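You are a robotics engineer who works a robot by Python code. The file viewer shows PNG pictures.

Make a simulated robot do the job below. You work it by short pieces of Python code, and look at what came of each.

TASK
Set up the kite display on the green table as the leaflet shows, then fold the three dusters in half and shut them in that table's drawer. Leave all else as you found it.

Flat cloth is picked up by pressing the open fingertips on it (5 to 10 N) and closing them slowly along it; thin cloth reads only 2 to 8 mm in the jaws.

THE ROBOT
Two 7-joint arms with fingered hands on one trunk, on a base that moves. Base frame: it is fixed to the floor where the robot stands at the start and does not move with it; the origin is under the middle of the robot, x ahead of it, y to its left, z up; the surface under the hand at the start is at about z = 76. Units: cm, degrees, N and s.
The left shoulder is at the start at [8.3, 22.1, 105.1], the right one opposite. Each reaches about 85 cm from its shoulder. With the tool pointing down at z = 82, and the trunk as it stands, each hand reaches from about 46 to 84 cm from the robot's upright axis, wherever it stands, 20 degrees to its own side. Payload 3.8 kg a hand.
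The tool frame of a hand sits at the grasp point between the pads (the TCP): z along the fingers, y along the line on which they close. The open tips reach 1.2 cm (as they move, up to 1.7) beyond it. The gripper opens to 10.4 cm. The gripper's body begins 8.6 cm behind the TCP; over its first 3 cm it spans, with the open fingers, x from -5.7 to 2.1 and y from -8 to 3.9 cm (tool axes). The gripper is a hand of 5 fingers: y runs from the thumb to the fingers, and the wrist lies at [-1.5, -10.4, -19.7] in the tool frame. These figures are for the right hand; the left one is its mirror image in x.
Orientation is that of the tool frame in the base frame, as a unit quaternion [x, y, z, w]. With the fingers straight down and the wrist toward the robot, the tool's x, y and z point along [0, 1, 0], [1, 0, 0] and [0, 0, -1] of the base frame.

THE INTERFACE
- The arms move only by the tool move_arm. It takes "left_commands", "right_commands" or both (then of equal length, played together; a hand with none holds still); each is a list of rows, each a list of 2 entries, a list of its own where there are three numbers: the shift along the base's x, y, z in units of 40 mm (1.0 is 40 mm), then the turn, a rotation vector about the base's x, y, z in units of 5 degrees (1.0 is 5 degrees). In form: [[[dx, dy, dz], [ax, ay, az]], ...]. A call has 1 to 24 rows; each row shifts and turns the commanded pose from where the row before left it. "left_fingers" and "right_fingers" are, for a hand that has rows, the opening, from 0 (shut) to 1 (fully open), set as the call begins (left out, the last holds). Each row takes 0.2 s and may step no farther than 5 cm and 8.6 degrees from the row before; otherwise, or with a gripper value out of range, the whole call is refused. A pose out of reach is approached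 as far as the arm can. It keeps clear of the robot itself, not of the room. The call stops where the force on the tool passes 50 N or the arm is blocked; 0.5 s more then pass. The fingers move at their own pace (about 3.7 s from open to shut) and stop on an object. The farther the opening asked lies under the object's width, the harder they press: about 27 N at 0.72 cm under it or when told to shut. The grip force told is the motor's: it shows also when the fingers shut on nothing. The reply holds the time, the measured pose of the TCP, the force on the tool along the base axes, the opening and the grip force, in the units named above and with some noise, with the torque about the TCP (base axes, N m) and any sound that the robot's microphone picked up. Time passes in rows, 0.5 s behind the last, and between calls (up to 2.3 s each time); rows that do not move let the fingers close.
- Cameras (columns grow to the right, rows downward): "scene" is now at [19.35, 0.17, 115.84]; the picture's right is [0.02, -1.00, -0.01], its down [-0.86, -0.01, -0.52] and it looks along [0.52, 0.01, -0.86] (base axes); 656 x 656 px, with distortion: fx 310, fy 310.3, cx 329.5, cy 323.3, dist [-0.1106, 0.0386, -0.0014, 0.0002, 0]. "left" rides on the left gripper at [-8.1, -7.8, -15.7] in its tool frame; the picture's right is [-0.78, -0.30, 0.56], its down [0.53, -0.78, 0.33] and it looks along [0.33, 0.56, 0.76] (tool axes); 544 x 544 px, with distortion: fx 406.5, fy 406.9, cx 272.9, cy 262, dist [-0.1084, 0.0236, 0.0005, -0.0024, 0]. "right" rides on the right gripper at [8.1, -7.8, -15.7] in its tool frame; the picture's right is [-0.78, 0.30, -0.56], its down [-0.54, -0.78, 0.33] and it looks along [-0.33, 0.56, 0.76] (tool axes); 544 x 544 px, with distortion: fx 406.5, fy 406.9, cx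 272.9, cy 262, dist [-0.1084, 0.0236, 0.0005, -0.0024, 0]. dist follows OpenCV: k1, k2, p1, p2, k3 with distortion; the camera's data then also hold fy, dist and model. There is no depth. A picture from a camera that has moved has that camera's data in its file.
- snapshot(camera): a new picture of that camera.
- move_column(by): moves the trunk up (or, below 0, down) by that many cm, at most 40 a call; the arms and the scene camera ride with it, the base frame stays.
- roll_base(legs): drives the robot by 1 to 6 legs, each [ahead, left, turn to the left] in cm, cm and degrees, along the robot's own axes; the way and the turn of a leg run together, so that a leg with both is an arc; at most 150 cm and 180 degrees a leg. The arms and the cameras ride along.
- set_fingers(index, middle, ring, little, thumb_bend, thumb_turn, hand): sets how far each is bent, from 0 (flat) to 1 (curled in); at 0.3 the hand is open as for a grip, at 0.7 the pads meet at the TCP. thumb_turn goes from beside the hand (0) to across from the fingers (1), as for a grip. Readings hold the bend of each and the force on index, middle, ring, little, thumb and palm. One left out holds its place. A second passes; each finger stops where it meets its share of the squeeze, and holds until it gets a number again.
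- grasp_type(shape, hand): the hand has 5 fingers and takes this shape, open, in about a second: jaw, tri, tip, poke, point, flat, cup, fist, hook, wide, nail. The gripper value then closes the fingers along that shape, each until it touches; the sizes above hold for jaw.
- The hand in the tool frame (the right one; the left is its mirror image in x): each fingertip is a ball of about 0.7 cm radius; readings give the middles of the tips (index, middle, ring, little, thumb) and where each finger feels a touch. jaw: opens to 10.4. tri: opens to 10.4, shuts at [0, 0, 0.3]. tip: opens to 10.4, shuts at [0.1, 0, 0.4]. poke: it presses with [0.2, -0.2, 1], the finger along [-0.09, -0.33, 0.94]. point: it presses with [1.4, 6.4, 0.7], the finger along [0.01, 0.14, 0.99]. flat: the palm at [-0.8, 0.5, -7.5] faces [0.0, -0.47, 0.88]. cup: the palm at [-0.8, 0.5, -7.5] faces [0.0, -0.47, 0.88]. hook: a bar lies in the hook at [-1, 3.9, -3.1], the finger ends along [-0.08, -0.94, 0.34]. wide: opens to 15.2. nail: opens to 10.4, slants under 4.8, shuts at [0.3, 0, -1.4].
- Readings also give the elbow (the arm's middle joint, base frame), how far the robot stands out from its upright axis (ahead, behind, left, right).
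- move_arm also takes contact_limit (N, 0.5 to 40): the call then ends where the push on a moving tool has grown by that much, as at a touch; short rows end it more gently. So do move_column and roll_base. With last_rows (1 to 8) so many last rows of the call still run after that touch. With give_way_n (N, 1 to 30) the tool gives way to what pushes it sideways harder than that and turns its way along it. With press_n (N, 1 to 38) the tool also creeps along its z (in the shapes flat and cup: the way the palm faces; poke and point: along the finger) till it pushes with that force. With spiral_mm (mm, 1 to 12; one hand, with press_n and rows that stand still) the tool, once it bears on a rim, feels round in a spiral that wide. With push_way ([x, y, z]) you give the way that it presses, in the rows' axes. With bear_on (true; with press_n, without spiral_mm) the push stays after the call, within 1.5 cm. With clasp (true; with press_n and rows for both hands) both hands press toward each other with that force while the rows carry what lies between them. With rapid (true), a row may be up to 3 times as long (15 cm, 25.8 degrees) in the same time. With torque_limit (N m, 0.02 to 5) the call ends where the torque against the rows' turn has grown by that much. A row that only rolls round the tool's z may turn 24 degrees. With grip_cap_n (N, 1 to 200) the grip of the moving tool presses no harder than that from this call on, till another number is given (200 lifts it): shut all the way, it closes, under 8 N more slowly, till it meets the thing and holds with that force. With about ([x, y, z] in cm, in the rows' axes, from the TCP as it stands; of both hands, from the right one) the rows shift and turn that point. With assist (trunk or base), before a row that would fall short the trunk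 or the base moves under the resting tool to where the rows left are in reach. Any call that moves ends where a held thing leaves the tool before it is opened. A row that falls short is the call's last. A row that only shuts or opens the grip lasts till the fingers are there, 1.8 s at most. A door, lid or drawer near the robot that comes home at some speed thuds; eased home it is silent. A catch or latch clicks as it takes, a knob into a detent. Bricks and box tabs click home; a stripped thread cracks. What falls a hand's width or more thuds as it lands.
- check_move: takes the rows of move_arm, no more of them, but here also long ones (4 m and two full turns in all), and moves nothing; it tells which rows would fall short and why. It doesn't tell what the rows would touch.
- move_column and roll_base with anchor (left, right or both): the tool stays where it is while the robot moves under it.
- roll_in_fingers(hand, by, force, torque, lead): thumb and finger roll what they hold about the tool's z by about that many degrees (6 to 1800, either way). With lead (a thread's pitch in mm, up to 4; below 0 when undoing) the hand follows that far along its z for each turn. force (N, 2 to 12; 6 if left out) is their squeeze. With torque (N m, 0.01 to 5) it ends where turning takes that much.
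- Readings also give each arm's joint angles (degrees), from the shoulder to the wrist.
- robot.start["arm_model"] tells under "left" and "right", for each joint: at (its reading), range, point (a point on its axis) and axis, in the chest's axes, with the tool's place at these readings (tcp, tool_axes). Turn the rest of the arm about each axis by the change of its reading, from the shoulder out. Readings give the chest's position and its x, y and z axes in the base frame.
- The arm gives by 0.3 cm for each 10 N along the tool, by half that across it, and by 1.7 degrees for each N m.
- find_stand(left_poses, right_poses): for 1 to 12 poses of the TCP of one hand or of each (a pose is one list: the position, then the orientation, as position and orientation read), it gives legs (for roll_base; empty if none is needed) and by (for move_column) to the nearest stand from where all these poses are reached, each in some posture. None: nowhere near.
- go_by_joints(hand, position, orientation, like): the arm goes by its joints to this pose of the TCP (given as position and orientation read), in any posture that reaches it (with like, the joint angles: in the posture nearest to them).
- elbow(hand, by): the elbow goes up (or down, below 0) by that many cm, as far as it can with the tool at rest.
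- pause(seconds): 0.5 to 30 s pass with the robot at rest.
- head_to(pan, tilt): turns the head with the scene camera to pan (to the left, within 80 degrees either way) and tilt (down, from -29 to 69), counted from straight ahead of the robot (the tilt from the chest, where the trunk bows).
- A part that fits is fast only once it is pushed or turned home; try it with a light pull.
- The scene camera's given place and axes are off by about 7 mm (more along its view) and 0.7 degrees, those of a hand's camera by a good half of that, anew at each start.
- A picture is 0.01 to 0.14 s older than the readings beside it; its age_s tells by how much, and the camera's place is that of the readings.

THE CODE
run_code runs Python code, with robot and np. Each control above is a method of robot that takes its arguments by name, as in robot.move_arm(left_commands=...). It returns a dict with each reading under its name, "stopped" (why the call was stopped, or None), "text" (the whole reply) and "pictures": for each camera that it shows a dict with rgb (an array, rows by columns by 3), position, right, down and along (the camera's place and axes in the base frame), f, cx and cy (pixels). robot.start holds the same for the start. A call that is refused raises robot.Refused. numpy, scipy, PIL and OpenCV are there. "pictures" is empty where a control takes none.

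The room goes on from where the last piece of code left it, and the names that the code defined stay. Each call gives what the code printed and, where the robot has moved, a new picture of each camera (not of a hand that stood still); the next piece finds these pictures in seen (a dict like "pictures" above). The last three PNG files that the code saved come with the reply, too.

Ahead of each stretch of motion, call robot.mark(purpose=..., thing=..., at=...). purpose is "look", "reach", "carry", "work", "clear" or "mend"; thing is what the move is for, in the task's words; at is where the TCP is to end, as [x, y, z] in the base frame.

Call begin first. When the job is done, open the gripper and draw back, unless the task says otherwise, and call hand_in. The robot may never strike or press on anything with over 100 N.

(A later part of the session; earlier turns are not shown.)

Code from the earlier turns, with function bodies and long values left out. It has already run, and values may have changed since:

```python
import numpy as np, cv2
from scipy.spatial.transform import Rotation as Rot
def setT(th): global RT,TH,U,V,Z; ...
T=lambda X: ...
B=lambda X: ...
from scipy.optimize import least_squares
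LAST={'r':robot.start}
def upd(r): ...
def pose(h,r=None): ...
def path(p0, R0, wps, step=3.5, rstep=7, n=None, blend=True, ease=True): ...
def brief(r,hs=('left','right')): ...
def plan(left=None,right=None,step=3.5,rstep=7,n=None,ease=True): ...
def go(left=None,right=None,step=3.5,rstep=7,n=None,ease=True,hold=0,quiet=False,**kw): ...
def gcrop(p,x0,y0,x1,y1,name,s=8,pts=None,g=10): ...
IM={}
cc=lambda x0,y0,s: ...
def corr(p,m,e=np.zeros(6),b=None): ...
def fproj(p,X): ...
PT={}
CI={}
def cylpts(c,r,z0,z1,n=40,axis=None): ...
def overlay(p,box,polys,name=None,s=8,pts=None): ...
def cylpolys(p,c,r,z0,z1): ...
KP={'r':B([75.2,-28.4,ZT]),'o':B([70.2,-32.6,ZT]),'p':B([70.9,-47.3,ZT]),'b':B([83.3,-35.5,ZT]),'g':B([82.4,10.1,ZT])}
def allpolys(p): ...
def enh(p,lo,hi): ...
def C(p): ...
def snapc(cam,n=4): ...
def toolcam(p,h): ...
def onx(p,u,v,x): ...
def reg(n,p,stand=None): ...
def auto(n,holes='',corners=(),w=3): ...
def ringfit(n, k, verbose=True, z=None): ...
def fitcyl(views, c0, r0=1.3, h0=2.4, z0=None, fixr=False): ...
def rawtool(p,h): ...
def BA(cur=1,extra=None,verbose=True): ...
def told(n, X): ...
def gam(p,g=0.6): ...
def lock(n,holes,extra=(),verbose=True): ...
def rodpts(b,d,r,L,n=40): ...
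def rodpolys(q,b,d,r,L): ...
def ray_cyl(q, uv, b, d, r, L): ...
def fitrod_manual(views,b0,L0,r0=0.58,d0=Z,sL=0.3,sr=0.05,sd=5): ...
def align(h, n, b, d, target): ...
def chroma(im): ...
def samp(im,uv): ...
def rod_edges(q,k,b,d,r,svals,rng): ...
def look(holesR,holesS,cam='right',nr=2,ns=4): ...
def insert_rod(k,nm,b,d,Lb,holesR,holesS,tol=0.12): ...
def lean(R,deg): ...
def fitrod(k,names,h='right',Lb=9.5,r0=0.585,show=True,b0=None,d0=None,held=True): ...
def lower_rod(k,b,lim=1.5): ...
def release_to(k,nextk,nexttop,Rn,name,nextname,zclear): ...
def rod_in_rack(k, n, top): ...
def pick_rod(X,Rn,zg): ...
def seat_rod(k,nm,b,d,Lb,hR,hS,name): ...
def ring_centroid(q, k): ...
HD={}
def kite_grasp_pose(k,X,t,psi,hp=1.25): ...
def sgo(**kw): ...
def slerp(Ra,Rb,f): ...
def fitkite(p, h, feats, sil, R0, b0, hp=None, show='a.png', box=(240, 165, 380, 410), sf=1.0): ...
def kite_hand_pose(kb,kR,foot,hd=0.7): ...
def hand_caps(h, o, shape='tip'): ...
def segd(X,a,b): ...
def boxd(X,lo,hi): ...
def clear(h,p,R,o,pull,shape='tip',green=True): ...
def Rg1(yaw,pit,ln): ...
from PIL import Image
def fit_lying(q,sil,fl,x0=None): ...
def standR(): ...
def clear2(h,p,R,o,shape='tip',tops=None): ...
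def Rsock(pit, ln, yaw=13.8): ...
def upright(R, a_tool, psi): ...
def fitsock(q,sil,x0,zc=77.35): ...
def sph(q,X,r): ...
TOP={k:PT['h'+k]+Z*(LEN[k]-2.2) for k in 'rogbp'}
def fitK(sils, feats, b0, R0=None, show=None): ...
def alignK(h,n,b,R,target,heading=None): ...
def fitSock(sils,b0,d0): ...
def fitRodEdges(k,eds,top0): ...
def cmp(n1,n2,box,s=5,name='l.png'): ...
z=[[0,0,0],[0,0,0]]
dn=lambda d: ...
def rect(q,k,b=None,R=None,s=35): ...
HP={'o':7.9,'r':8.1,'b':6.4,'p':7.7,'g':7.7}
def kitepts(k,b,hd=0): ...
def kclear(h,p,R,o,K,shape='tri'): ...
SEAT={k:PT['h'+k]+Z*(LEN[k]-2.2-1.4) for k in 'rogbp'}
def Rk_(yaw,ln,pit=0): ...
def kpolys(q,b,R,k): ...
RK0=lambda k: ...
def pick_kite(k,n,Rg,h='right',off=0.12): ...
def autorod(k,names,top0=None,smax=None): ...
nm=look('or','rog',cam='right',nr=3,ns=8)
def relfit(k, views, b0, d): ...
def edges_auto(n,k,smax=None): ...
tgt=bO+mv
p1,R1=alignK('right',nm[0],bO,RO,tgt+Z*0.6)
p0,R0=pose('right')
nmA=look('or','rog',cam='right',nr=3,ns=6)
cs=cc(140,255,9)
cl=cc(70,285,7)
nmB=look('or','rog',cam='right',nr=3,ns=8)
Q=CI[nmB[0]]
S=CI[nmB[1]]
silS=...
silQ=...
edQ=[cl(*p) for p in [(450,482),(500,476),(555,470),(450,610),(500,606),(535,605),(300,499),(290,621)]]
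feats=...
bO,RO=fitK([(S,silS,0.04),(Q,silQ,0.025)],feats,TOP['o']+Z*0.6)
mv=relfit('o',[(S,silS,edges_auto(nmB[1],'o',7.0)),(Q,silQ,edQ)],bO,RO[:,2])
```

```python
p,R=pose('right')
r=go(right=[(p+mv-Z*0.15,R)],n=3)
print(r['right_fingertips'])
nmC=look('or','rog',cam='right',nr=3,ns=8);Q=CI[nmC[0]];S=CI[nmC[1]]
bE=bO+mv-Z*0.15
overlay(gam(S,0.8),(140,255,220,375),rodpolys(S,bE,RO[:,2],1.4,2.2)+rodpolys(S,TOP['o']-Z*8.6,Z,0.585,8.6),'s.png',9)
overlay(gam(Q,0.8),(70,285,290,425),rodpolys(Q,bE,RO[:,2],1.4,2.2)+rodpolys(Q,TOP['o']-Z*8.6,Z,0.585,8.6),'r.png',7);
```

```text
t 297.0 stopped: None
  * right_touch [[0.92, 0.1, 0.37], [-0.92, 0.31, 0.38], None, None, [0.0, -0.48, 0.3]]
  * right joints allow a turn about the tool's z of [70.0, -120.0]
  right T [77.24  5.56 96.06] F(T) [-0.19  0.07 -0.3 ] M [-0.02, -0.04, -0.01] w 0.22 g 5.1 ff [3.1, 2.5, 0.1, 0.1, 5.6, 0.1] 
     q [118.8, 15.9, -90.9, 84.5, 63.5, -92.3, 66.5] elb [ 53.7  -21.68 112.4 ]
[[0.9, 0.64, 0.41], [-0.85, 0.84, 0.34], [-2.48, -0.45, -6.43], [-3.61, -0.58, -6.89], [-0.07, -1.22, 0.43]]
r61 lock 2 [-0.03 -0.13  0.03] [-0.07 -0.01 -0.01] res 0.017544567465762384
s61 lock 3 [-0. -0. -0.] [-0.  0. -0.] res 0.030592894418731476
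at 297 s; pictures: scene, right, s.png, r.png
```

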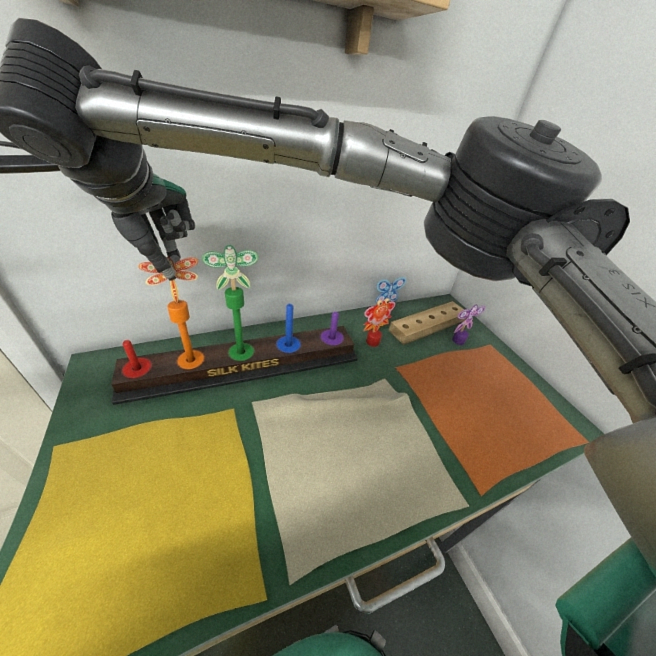

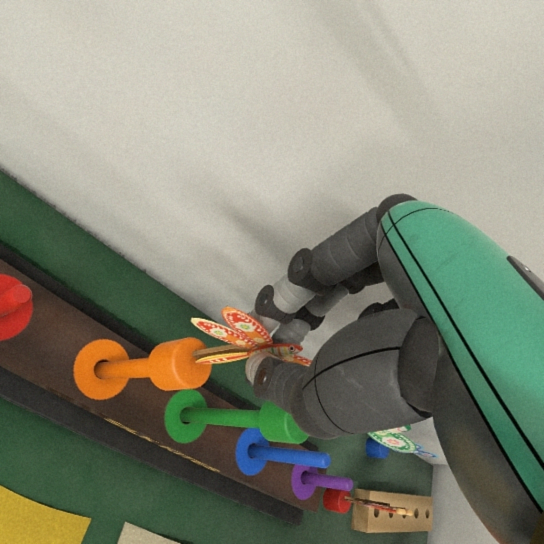

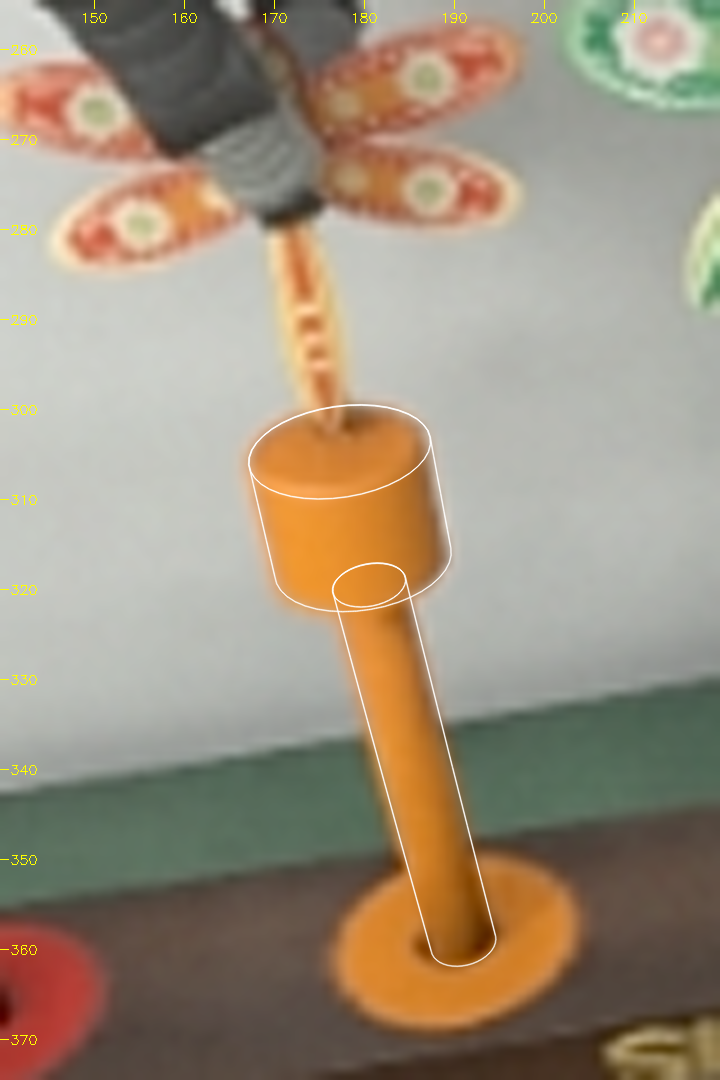

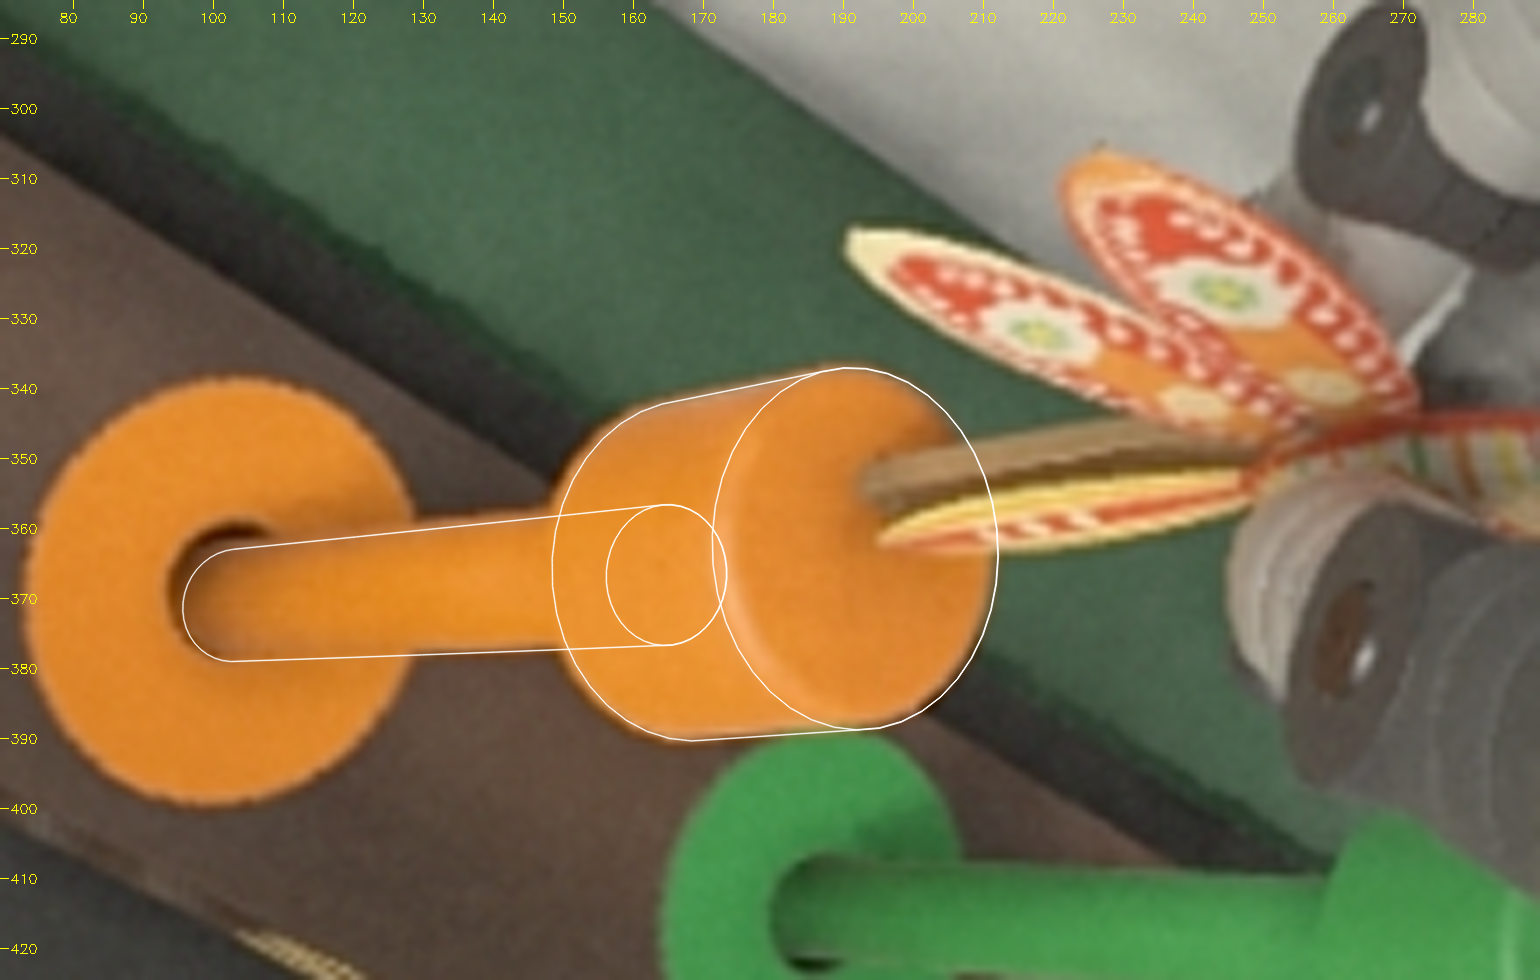

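```python
def seat_kite(k,n,b,R,h='right',extra=0.15):
    p,R0=pose(h);gap=b[2]-TOP[k][2];d=R[:,2]
    r=go(**{h:[(p-Z*(gap+0.65),R0)]},n=5,hold=2,quiet=True);F=T(r[h+'_mean force']);print('on',T(pose(h)[0]),F)
    if F[2]>1.0: return r
    t=PT['h'+k].copy();t[:2]=0.5*(t[:2]+TOP[k][:2]);t[2]=SEAT[k][2]
    p1,R1=alignK(h,n,b,R,t+Z*0.3)
    r=go(**{h:[(p1,R1),(p1-Z*(0.3+extra),R1)]},n=5,hold=2,quiet=True);print('seat',T(pose(h)[0]),T(r[h+'_mean force']),'planned z',p1[2]-0.3)
    return r
r=seat_kite('o',nmC[0],bE,RO)
nmD=look('or','rog',cam='right',nr=3,ns=8);Q=CI[nmD[0]];S=CI[nmD[1]]
overlay(gam(S,0.8),(140,255,220,375),rodpolys(S,SEAT['o'],Z,1.4,2.2),'s.png',9)
overlay(gam(Q,0.8),(70,285,290,425),rodpolys(Q,SEAT['o'],Z,1.4,2.2),'r.png',7);
```

```text
on [77.25  5.55 94.92] [-0.2   0.23 -0.24]
seat [76.83  5.79 94.23] [-0.26  0.21  1.8 ] planned z 94.2292193378749
r62 lock 2 [-0.01 -0.13  0.04] [-0.06 -0.03 -0.02] res 0.014249119146256817
s62 lock 3 [ 0. -0. -0.] [-0. -0. -0.] res 0.047214254198820534
at 300 s; pictures: scene, right, s.png, r.png
```

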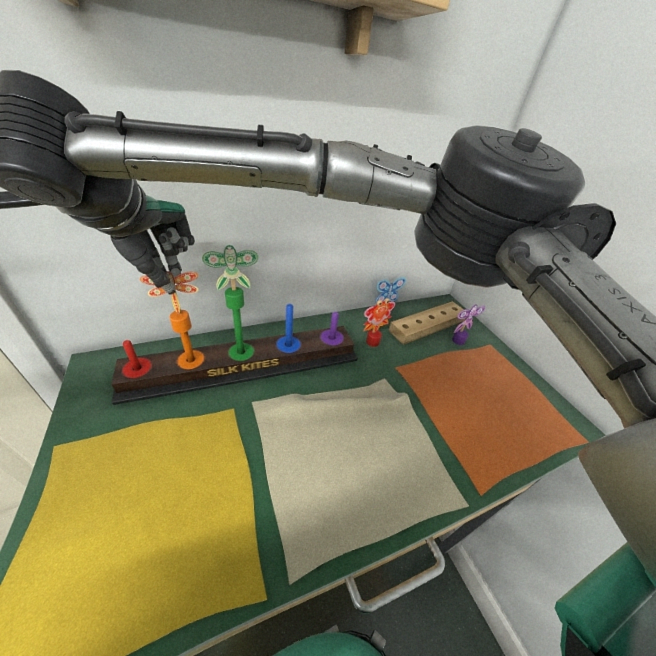

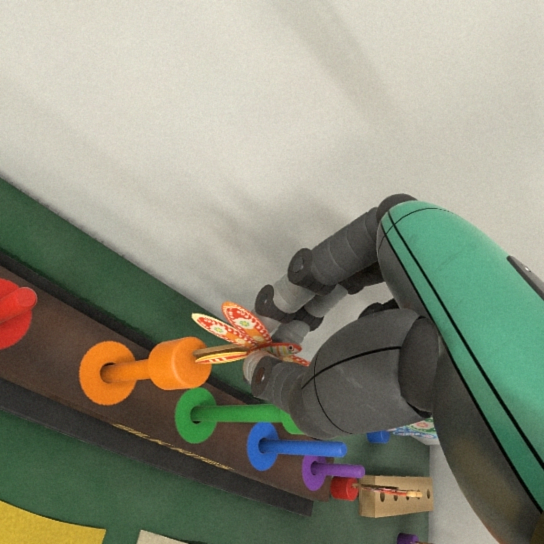

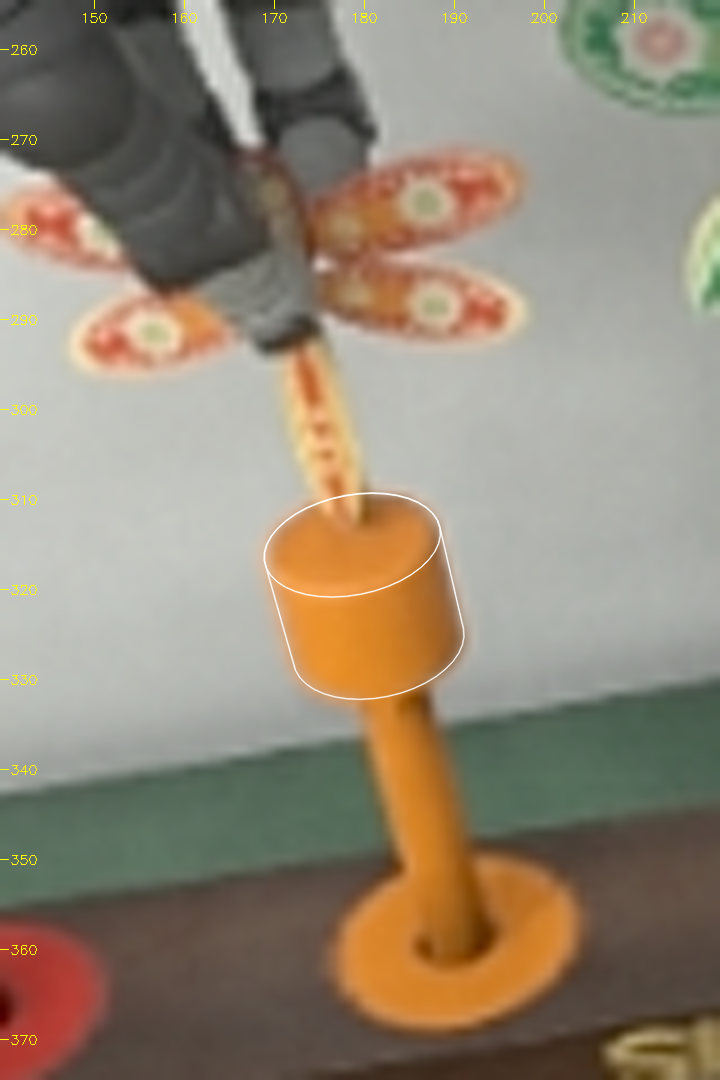

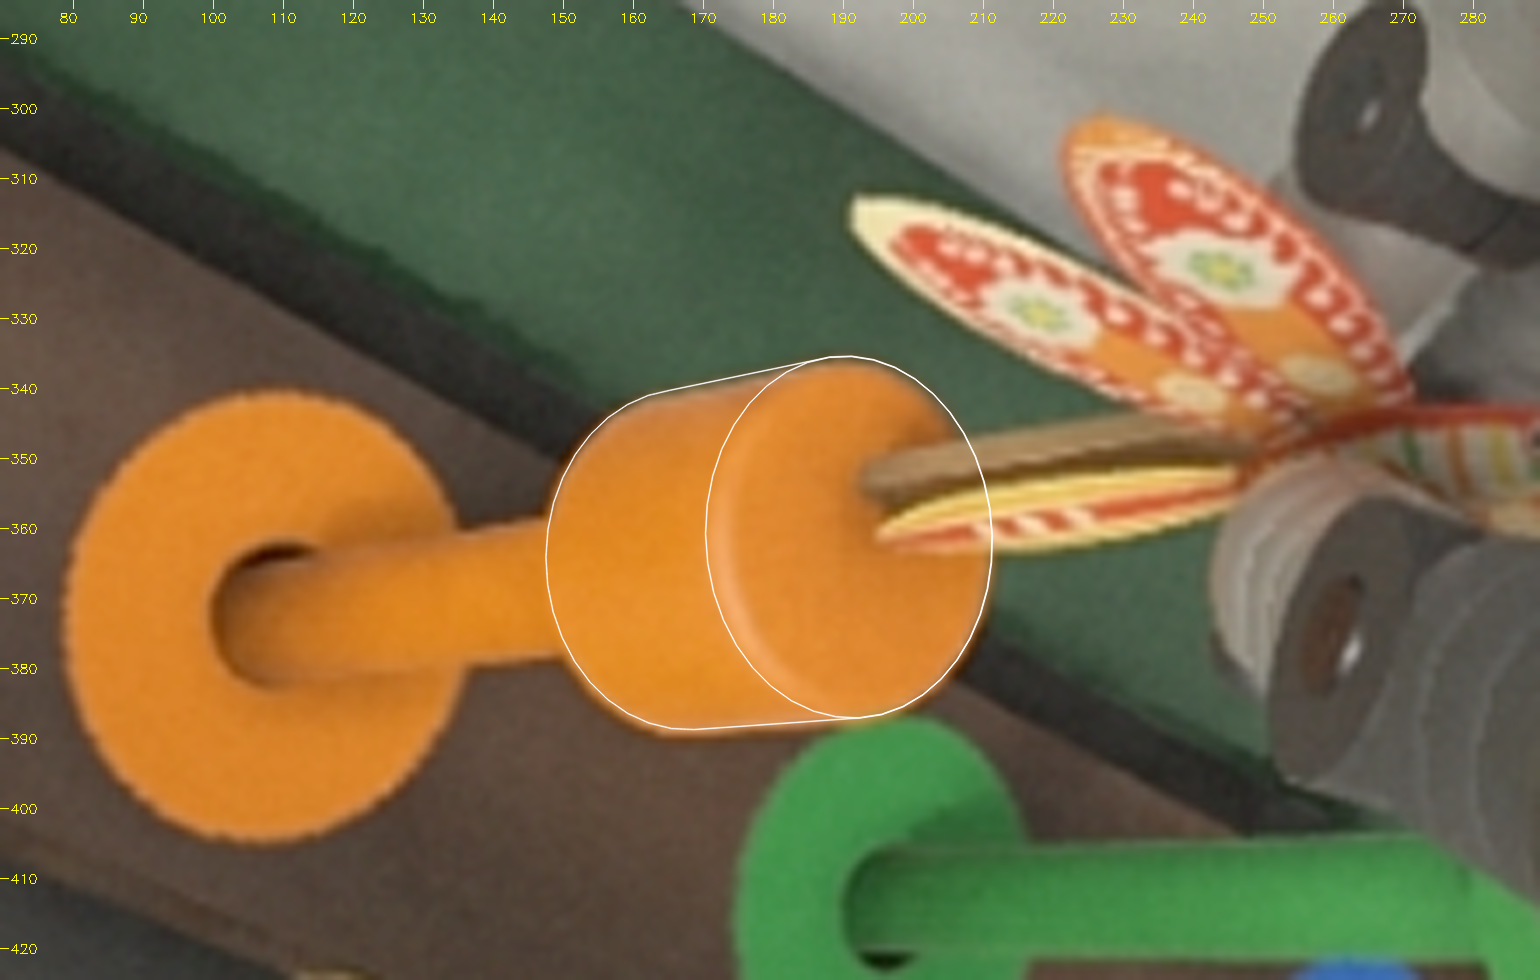

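```python
import linecache
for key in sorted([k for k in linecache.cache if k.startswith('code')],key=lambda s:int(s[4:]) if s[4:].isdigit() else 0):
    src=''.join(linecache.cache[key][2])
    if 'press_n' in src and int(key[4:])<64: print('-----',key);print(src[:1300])
print([ (n,IM[n]['cam']) for n in list(IM)[:14]])
```

```text
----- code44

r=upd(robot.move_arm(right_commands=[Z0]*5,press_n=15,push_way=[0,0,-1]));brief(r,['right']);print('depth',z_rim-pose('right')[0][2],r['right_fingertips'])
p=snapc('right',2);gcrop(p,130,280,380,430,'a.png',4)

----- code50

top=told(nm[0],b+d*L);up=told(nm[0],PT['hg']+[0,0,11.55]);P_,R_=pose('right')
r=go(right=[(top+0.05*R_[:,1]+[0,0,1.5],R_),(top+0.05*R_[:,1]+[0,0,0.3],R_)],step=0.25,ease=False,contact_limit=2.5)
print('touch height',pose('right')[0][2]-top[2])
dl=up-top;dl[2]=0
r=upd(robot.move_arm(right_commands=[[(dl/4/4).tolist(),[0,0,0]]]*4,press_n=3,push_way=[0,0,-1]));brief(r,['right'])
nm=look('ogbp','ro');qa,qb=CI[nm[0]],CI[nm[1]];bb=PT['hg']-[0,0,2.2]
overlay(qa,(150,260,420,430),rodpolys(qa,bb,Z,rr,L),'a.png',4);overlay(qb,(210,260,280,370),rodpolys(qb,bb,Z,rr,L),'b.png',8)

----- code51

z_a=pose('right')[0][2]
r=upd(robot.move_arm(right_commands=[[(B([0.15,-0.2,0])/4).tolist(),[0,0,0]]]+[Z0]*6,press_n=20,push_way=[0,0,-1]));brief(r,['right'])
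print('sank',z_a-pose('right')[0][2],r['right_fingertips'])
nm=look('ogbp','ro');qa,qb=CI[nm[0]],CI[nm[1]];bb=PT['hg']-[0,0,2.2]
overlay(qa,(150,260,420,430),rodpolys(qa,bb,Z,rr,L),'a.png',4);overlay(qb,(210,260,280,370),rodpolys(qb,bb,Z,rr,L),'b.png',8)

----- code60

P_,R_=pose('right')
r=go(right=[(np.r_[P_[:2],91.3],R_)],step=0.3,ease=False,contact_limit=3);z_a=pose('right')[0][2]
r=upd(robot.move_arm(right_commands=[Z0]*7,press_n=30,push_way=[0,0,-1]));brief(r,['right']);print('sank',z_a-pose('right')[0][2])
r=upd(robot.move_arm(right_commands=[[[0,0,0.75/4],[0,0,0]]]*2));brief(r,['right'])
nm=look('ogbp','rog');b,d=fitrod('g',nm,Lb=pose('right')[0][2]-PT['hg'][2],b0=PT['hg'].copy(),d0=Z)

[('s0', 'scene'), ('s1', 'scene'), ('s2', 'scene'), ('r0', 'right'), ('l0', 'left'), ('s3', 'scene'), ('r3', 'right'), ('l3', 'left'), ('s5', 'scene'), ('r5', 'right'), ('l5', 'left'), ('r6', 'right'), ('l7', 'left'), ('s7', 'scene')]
at 300 s; pictures: none, as the robot has not moved
```

```python
robot.mark(purpose='clear',thing='orange kite',at=[float(x) for x in pose('right')[0]+Z*5])
r=upd(robot.move_arm(right_commands=[dn(0.1),z],right_fingers=0.25))
k='r';Rg=Rk_(8.5,14,1);HD['r']=8.5;pg=KP[k]+Z*HP[k]-Rg[:,2]*0.38-Rg[:,1]*0.1
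p,R=pose('right')
W=[(p+Z*4.2+V*0.5,R),(B([69,4,100]),R),(B([67.5,-14,97]),Rg),(pg+Z*6.5-U*1.5+V*1,Rg),(pg+Z*5,Rg)]
KG=np.vstack([kitepts(kk,SEAT[kk]) for kk in 'g']);KO=kitepts('o',SEAT['o'])
P=path(p,R,W,2,7)
print([round(kclear('right',a,b_,2.1,KG),1) for a,b_ in P]);print([round(kclear('right',a,b_,2.1,KO),1) for a,b_ in P])
robot.mark(purpose='reach',thing='red kite',at=[float(x) for x in pg])
r=sgo(right=W,step=3.5)
nm=look('p','rog',cam='right',nr=3,ns=5);Q=CI[nm[0]];S=CI[nm[1]];print(nm)
overlay(gam(Q,0.8),(100,260,340,430),kpolys(Q,KP[k],RK0(k),k),'r.png',6,pts=[KP[k]+Z*HP[k]])
Image.fromarray(np.hstack([rect(CI['s57'],k,s=50),rect(CI['ro1'],k,s=50),rect(Q,k,s=50)])).save('a.png')
```

```text
[np.float64(2.2), np.float64(3.7), np.float64(3.4), np.float64(2.6), np.float64(2.6), np.float64(3.6), np.float64(5.0), np.float64(4.8), np.float64(4.7), np.float64(4.6), np.float64(4.6), np.float64(4.7), np.float64(5.0), np.float64(5.2), np.float64(5.8), np.float64(6.7), np.float64(7.4), np.float64(8.0), np.float64(8.9), np.float64(10.0), np.float64(10.9), np.float64(12.1), np.float64(13.3), np.float64(14.7), np.float64(15.0), np.float64(14.4), np.float64(14.1)]
[np.float64(0.7), np.float64(1.0), np.float64(2.2), np.float64(2.0), np.float64(2.8), np.float64(4.1), np.float64(5.7), np.float64(5.8), np.float64(5.8), np.float64(6.3), np.float64(7.2), np.float64(8.3), np.float64(9.5), np.float64(10.9), np.float64(12.4), np.float64(13.8), np.float64(15.1), np.float64(16.1), np.float64(17.2), np.float64(18.5), np.float64(19.6), np.float64(20.8), np.float64(21.0), np.float64(21.3), np.float64(21.8), np.float64(21.6), np.float64(21.5)]
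t 304.8 stopped: None
  * right joints allow a turn about the tool's z of [160.0, -180.0]
  right T [ 75.84 -29.18  89.45] F(T) [-0.26  0.43  0.  ] M [-0.05, -0.05, -0.03] w 2.62 g 0.0 ff [0.1, 0.0, 0.0, 0.0, 0.0, 0.0] 
     q [112.2, 76.0, -92.5, 110.3, 62.7, -66.6, 30.1] elb [ 36.81 -45.12 106.41]
r63 lock 1 [-0.04  0.01 -0.02] [-0.01  0.02  0.  ] res 0.004146991933566824
s63 lock 3 [ 0.  0. -0.] [-0.  0. -0.] res 0.05383319129435904
['r63', 's63']
at 305 s; pictures: scene, right, r.png, a.png
```

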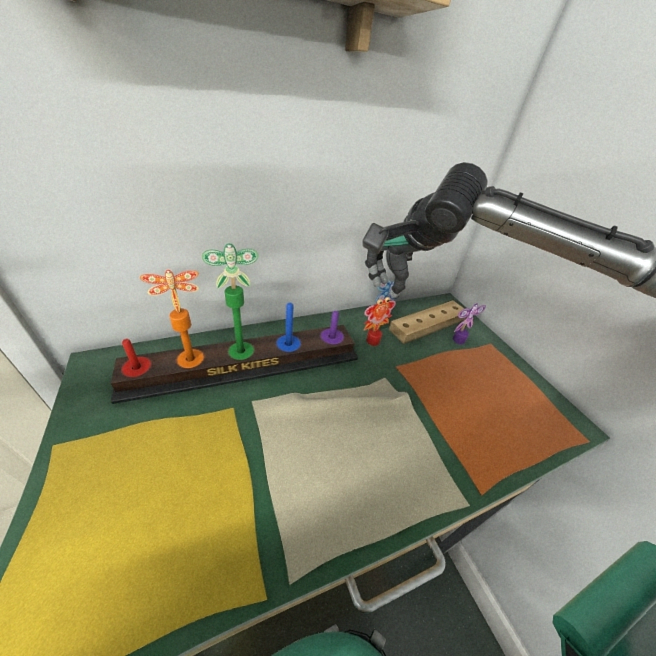

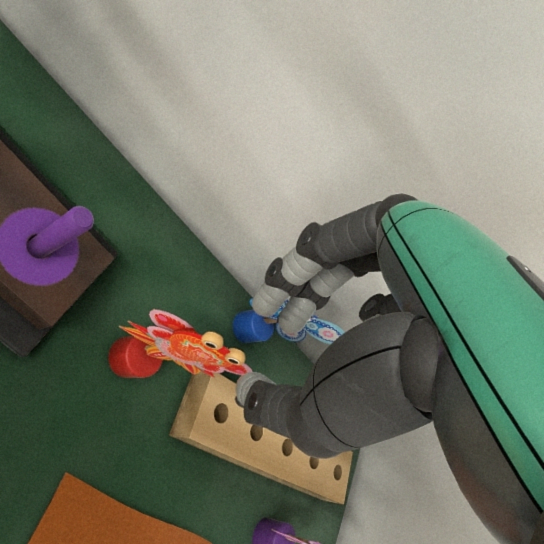

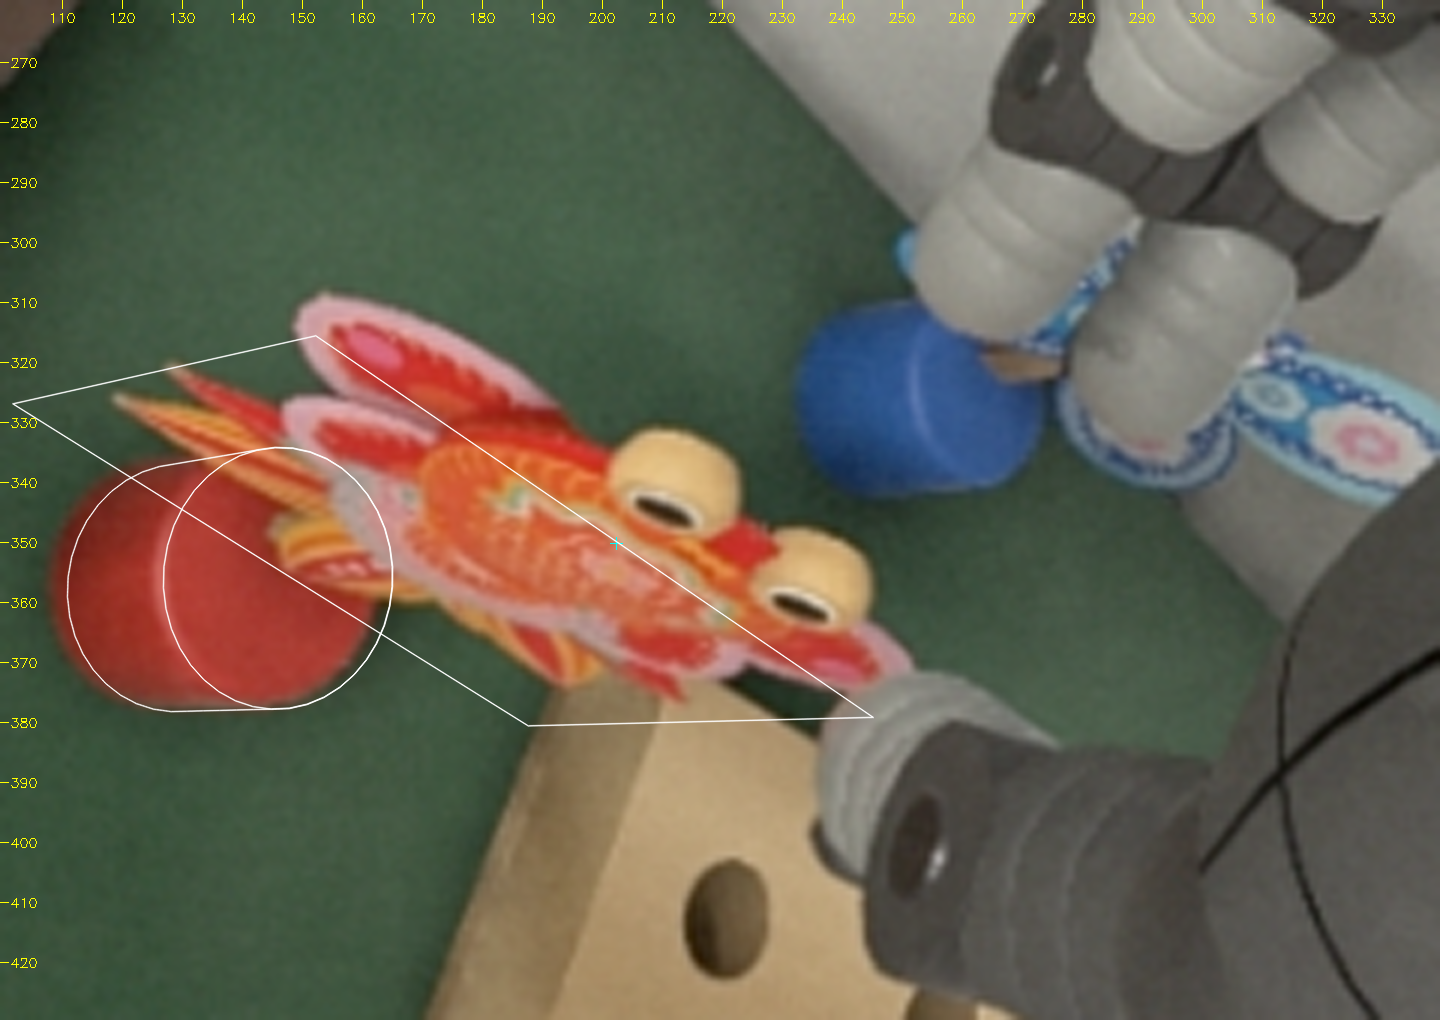

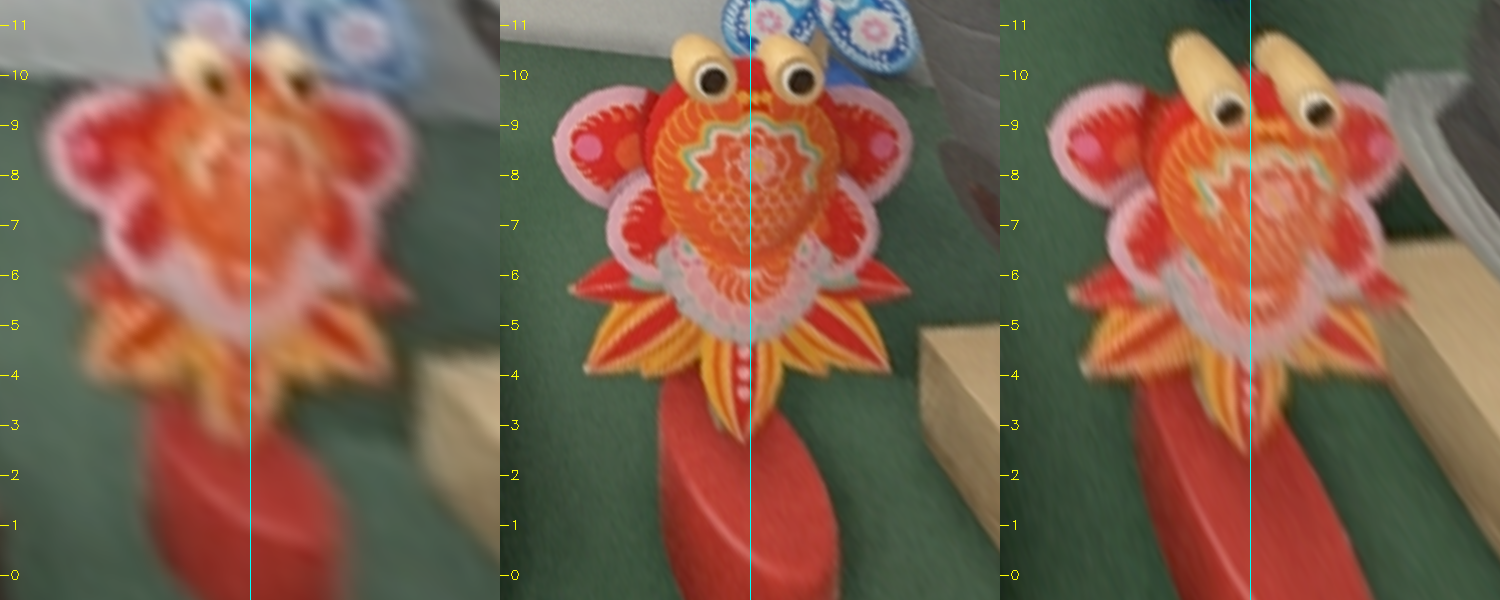

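```python
KP['r']=KP['r']+V*0.17
r=pick_kite('r',nm[0],Rg)
reg('rr1',snapc('right',3))
overlay(gam(CI['rr1'],0.8),(130,270,340,420),kpolys(CI['rr1'],KP[k],RK0(k),k),'r.png',6);
```

```text
t 308.2 stopped: None
  * left_mean force [-0.58, -0.25, 0.07]
  * right_mean force [-0.24, -0.01, 0.22]
  * right_touch [[0.94, 0.19, 0.41], [-0.8, 0.28, 0.42], None, None, [0.02, -0.47, 0.33]]
  * right joints allow a turn about the tool's z of [150.0, -180.0]
  right T [ 75.85 -28.77  84.5 ] F(T) [-0.37  0.15  0.3 ] M [0.01, -0.03, -0.01] w 0.16 g 5.2 ff [2.7, 2.8, 0.0, 0.0, 5.6, 0.1] 
     q [110.1, 75.6, -98.5, 110.7, 57.4, -60.8, 34.9] elb [ 37.08 -44.99 105.8 ]
[[0.97, 0.68, 0.34], [-0.91, 0.81, 0.37], [-2.46, -0.64, -6.3], [-3.69, -0.72, -6.81], [-0.02, -1.07, 0.27]]
at 308 s; pictures: scene, right, r.png
```

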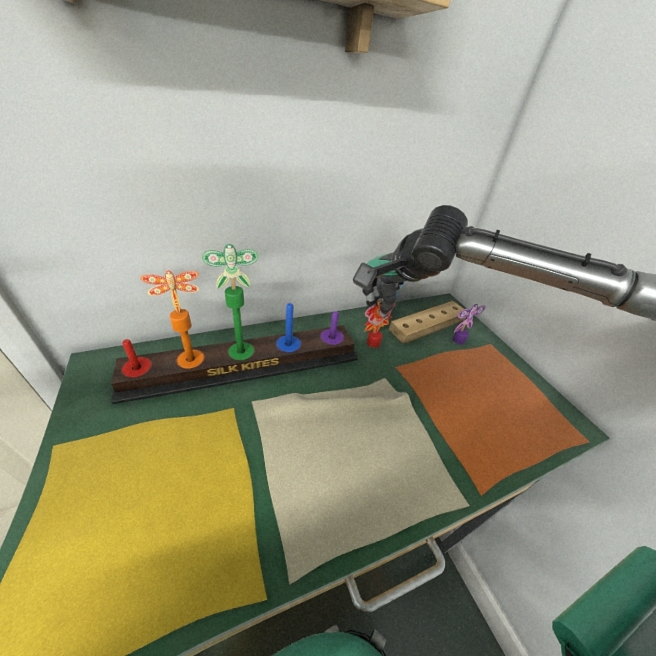

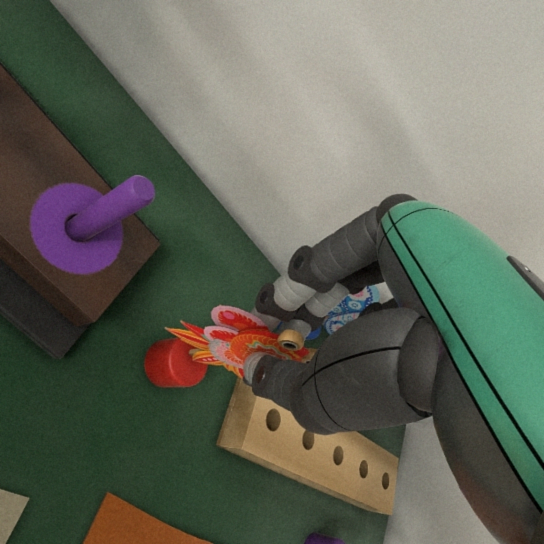

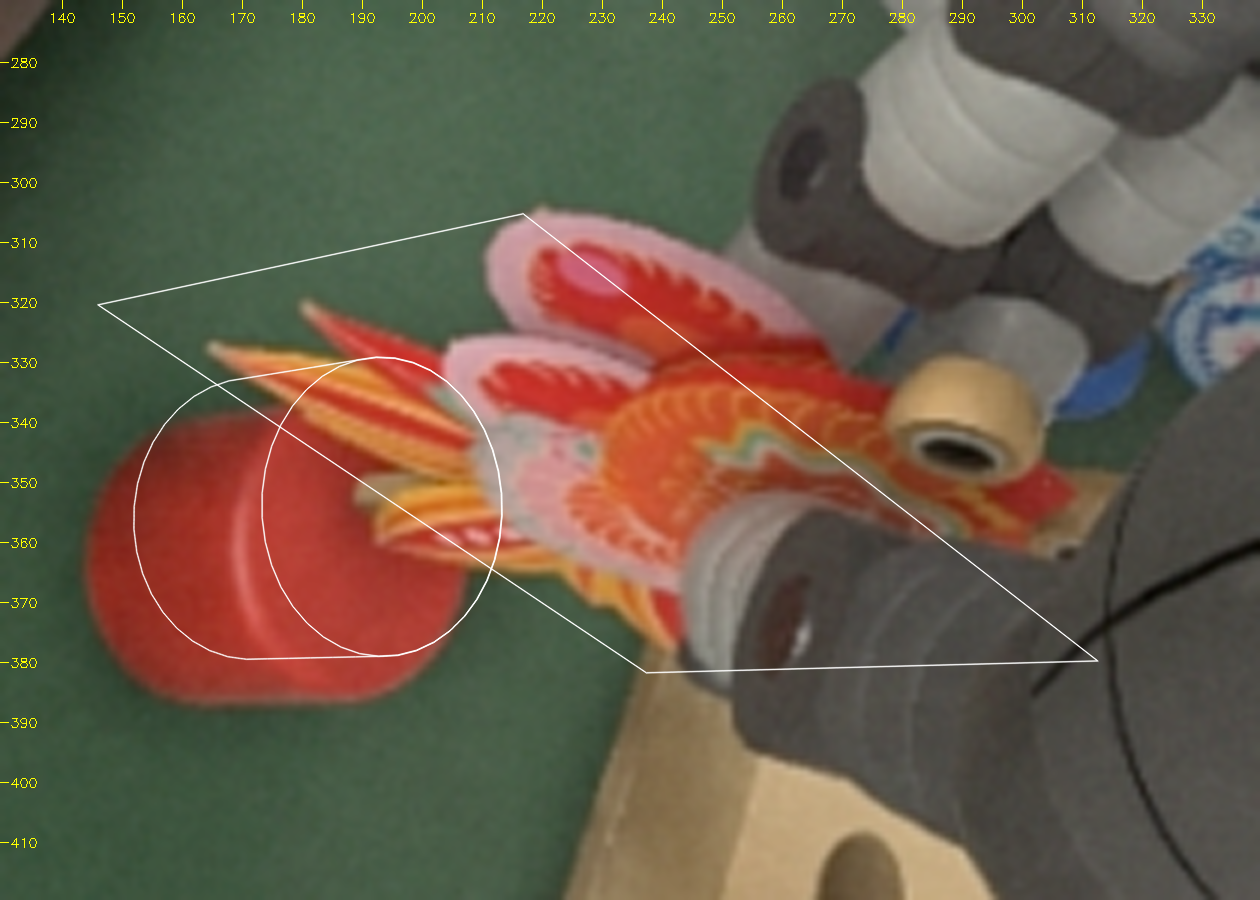

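```python
Q=CI['rr1'];cl=cc(130,270,6)
silQ=[cl(*p) for p in [(85,570),(97,510),(135,450),(200,418),(275,409),(465,590),(440,650),(390,692),(330,704),(200,706),(140,680),(100,630)]]
feats=[(Q,(0,2.92,8.58),cl(592,273),1.5),(Q,(0,3.02,4.1),cl(210,346),1.5),(Q,(0,3.4,5.7),cl(303,302),1.5)]
def fitK1(h,Q,sil,feats,b0,R0,hp):
    p,Rh=pose(h);tc=np.array([t for t in LAST['r'][h+'_touch'] if t is not None]);pin=p+Rh@(0.5*(tc[:-1].mean(0)+tc[-1]))
    def un(x): return x[:3],Rot.from_rotvec(x[3:6]).as_matrix()@R0
    def f(x):
        b,R=un(x);res=[ray_cyl(Q,sil,b,R[:,2],1.4,2.2)/0.03]+[(fproj(q,b+R@np.array(X,float))[0]-uv)/sg for q,X,uv,sg in feats]
        return np.concatenate(res+[x[3:6]/0.3,((pin-b)@R-[0,0,hp])/[0.12,0.2,0.12]])
    s=least_squares(f,np.r_[b0,0,0,0],loss='soft_l1');b,R=un(s.x)
    print('foot',T(b),'tilt',np.degrees(T(R[:,2]))[:2],'heading',np.degrees(np.arctan2(T(R[:,0])[1],T(R[:,0])[0])).round(1),'\nres',s.fun.round(1));return b,R
bR,RR=fitK1('right',Q,silQ,feats,KP['r'],RK0('r'),HP['r'])
p2,R2=alignK('right','rr1',bR,RR,TOP['r']+Z*1.0+V*0.13-Z*0.04)
p,R=pose('right')
W=[(p+Z*4-U*1.0,R),(B([68,-24,90]),slerp(R,R2,0.5)),(B([65.5,-5,93]),R2),(B([66,12,95]),R2),(p2+Z*0.7-U*3.5+V*0.5,R2),(p2,R2)]
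KA=np.vstack([kitepts(kk,SEAT[kk]) for kk in 'go']);P=path(p,R,W,2,7)
print(T(p2),[round(float(kclear('right',a,b_,1.0,KA)),1) for a,b_ in P])
KT=(kitepts('r',bR,8.5)-p)@R
print([round(float(min(np.linalg.norm((a+KT@b_.T)[:,None]-KA[None],axis=2).min(),min(segd(a+KT@b_.T,PT['h'+kk],TOP[kk]).min() for kk in 'bp'))),1) for a,b_ in P])
print(robot.check_move(**plan(right=W,step=3.2))['text'])
```

```text
foot [ 75.3  -28.8   76.08] tilt [1.73 0.44] heading 8.1 
res [ 1.1  0.2  0.3  0.7 -1.   0.9  0.9  0.3  0.4 -0.7 -0.6  0.5  0.4  0.3
  1.   0.5 -0.3 -0.4 -0.1  0.1 -0.   1.6 -0.6 -0.4]
[76.93 14.16 94.04] [13.3, 13.9, 14.5, 14.9, 15.3, 14.6, 14.2, 12.6, 11.1, 9.8, 8.6, 7.7, 7.1, 6.9, 6.9, 7.2, 7.4, 7.3, 7.2, 7.2, 7.4, 7.5, 7.5, 7.5, 7.8, 7.4, 5.9, 4.6, 3.9, 3.4, 2.8, 2.9]
[5.6, 5.8, 5.8, 6.0, 6.7, 7.8, 9.1, 9.1, 9.2, 9.4, 9.7, 10.1, 10.3, 10.5, 10.8, 11.1, 11.4, 11.3, 11.3, 11.2, 11.2, 11.1, 11.1, 11.0, 11.0, 10.3, 8.5, 6.6, 4.9, 3.2, 1.5, 0.9]
every row is in reach
right fingertips at the last pose, as now bent (base frame): [[66.9, 42.3, 93.5], [67.6, 40.7, 93.9], [65.8, 40.1, 100.7], [66.2, 39.1, 101.5], [65.5, 40.8, 93.7]]
at 308 s; pictures: scene
```

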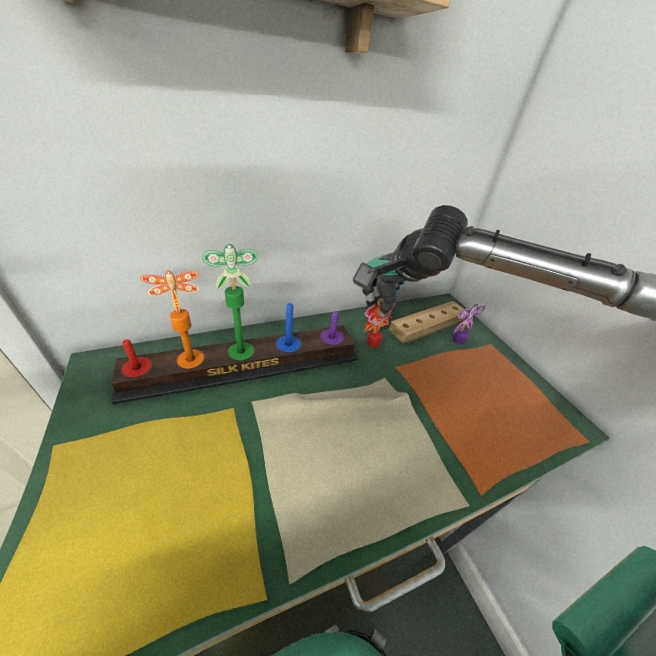

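```python
robot.mark(purpose='carry',thing='red kite',at=[float(x) for x in p2-Z*2.4])
r=sgo(right=W,step=3.2)
nm=look('ro','rog',cam='right',nr=3,ns=8);Q=CI[nm[0]];S=CI[nm[1]];print(nm)
gcrop(gam(S,0.8),70,270,170,385,'s.png',9,g=10)
gcrop(gam(Q,0.8),70,285,290,425,'r.png',7,g=10);
```

```text
t 312.8 stopped: None
  * right_touch [[0.85, 0.15, 0.45], [-0.75, 0.24, 0.41], None, None, [0.03, -0.44, 0.25]]
  * right joints allow a turn about the tool's z of [40.0, -100.0]
  right T [76.94 14.13 93.98] F(T) [-0.19  0.07 -0.3 ] M [-0.01, -0.03, 0.0] w 0.28 g 5.1 ff [2.4, 2.7, 0.1, 0.1, 5.0, 0.1] 
     q [118.5, -0.6, -94.6, 70.5, 62.7, -90.6, 69.6] elb [ 53.56 -13.24 112.1 ]
r64 lock 2 [-0.03 -0.08  0.15] [-0.1  -0.04 -0.02] res 0.06202159530977269
s64 lock 3 [0. 0. 0.] [ 0. -0. -0.] res 0.05486757577858726
['r64', 's64']
at 313 s; pictures: scene, right, s.png, r.png
```

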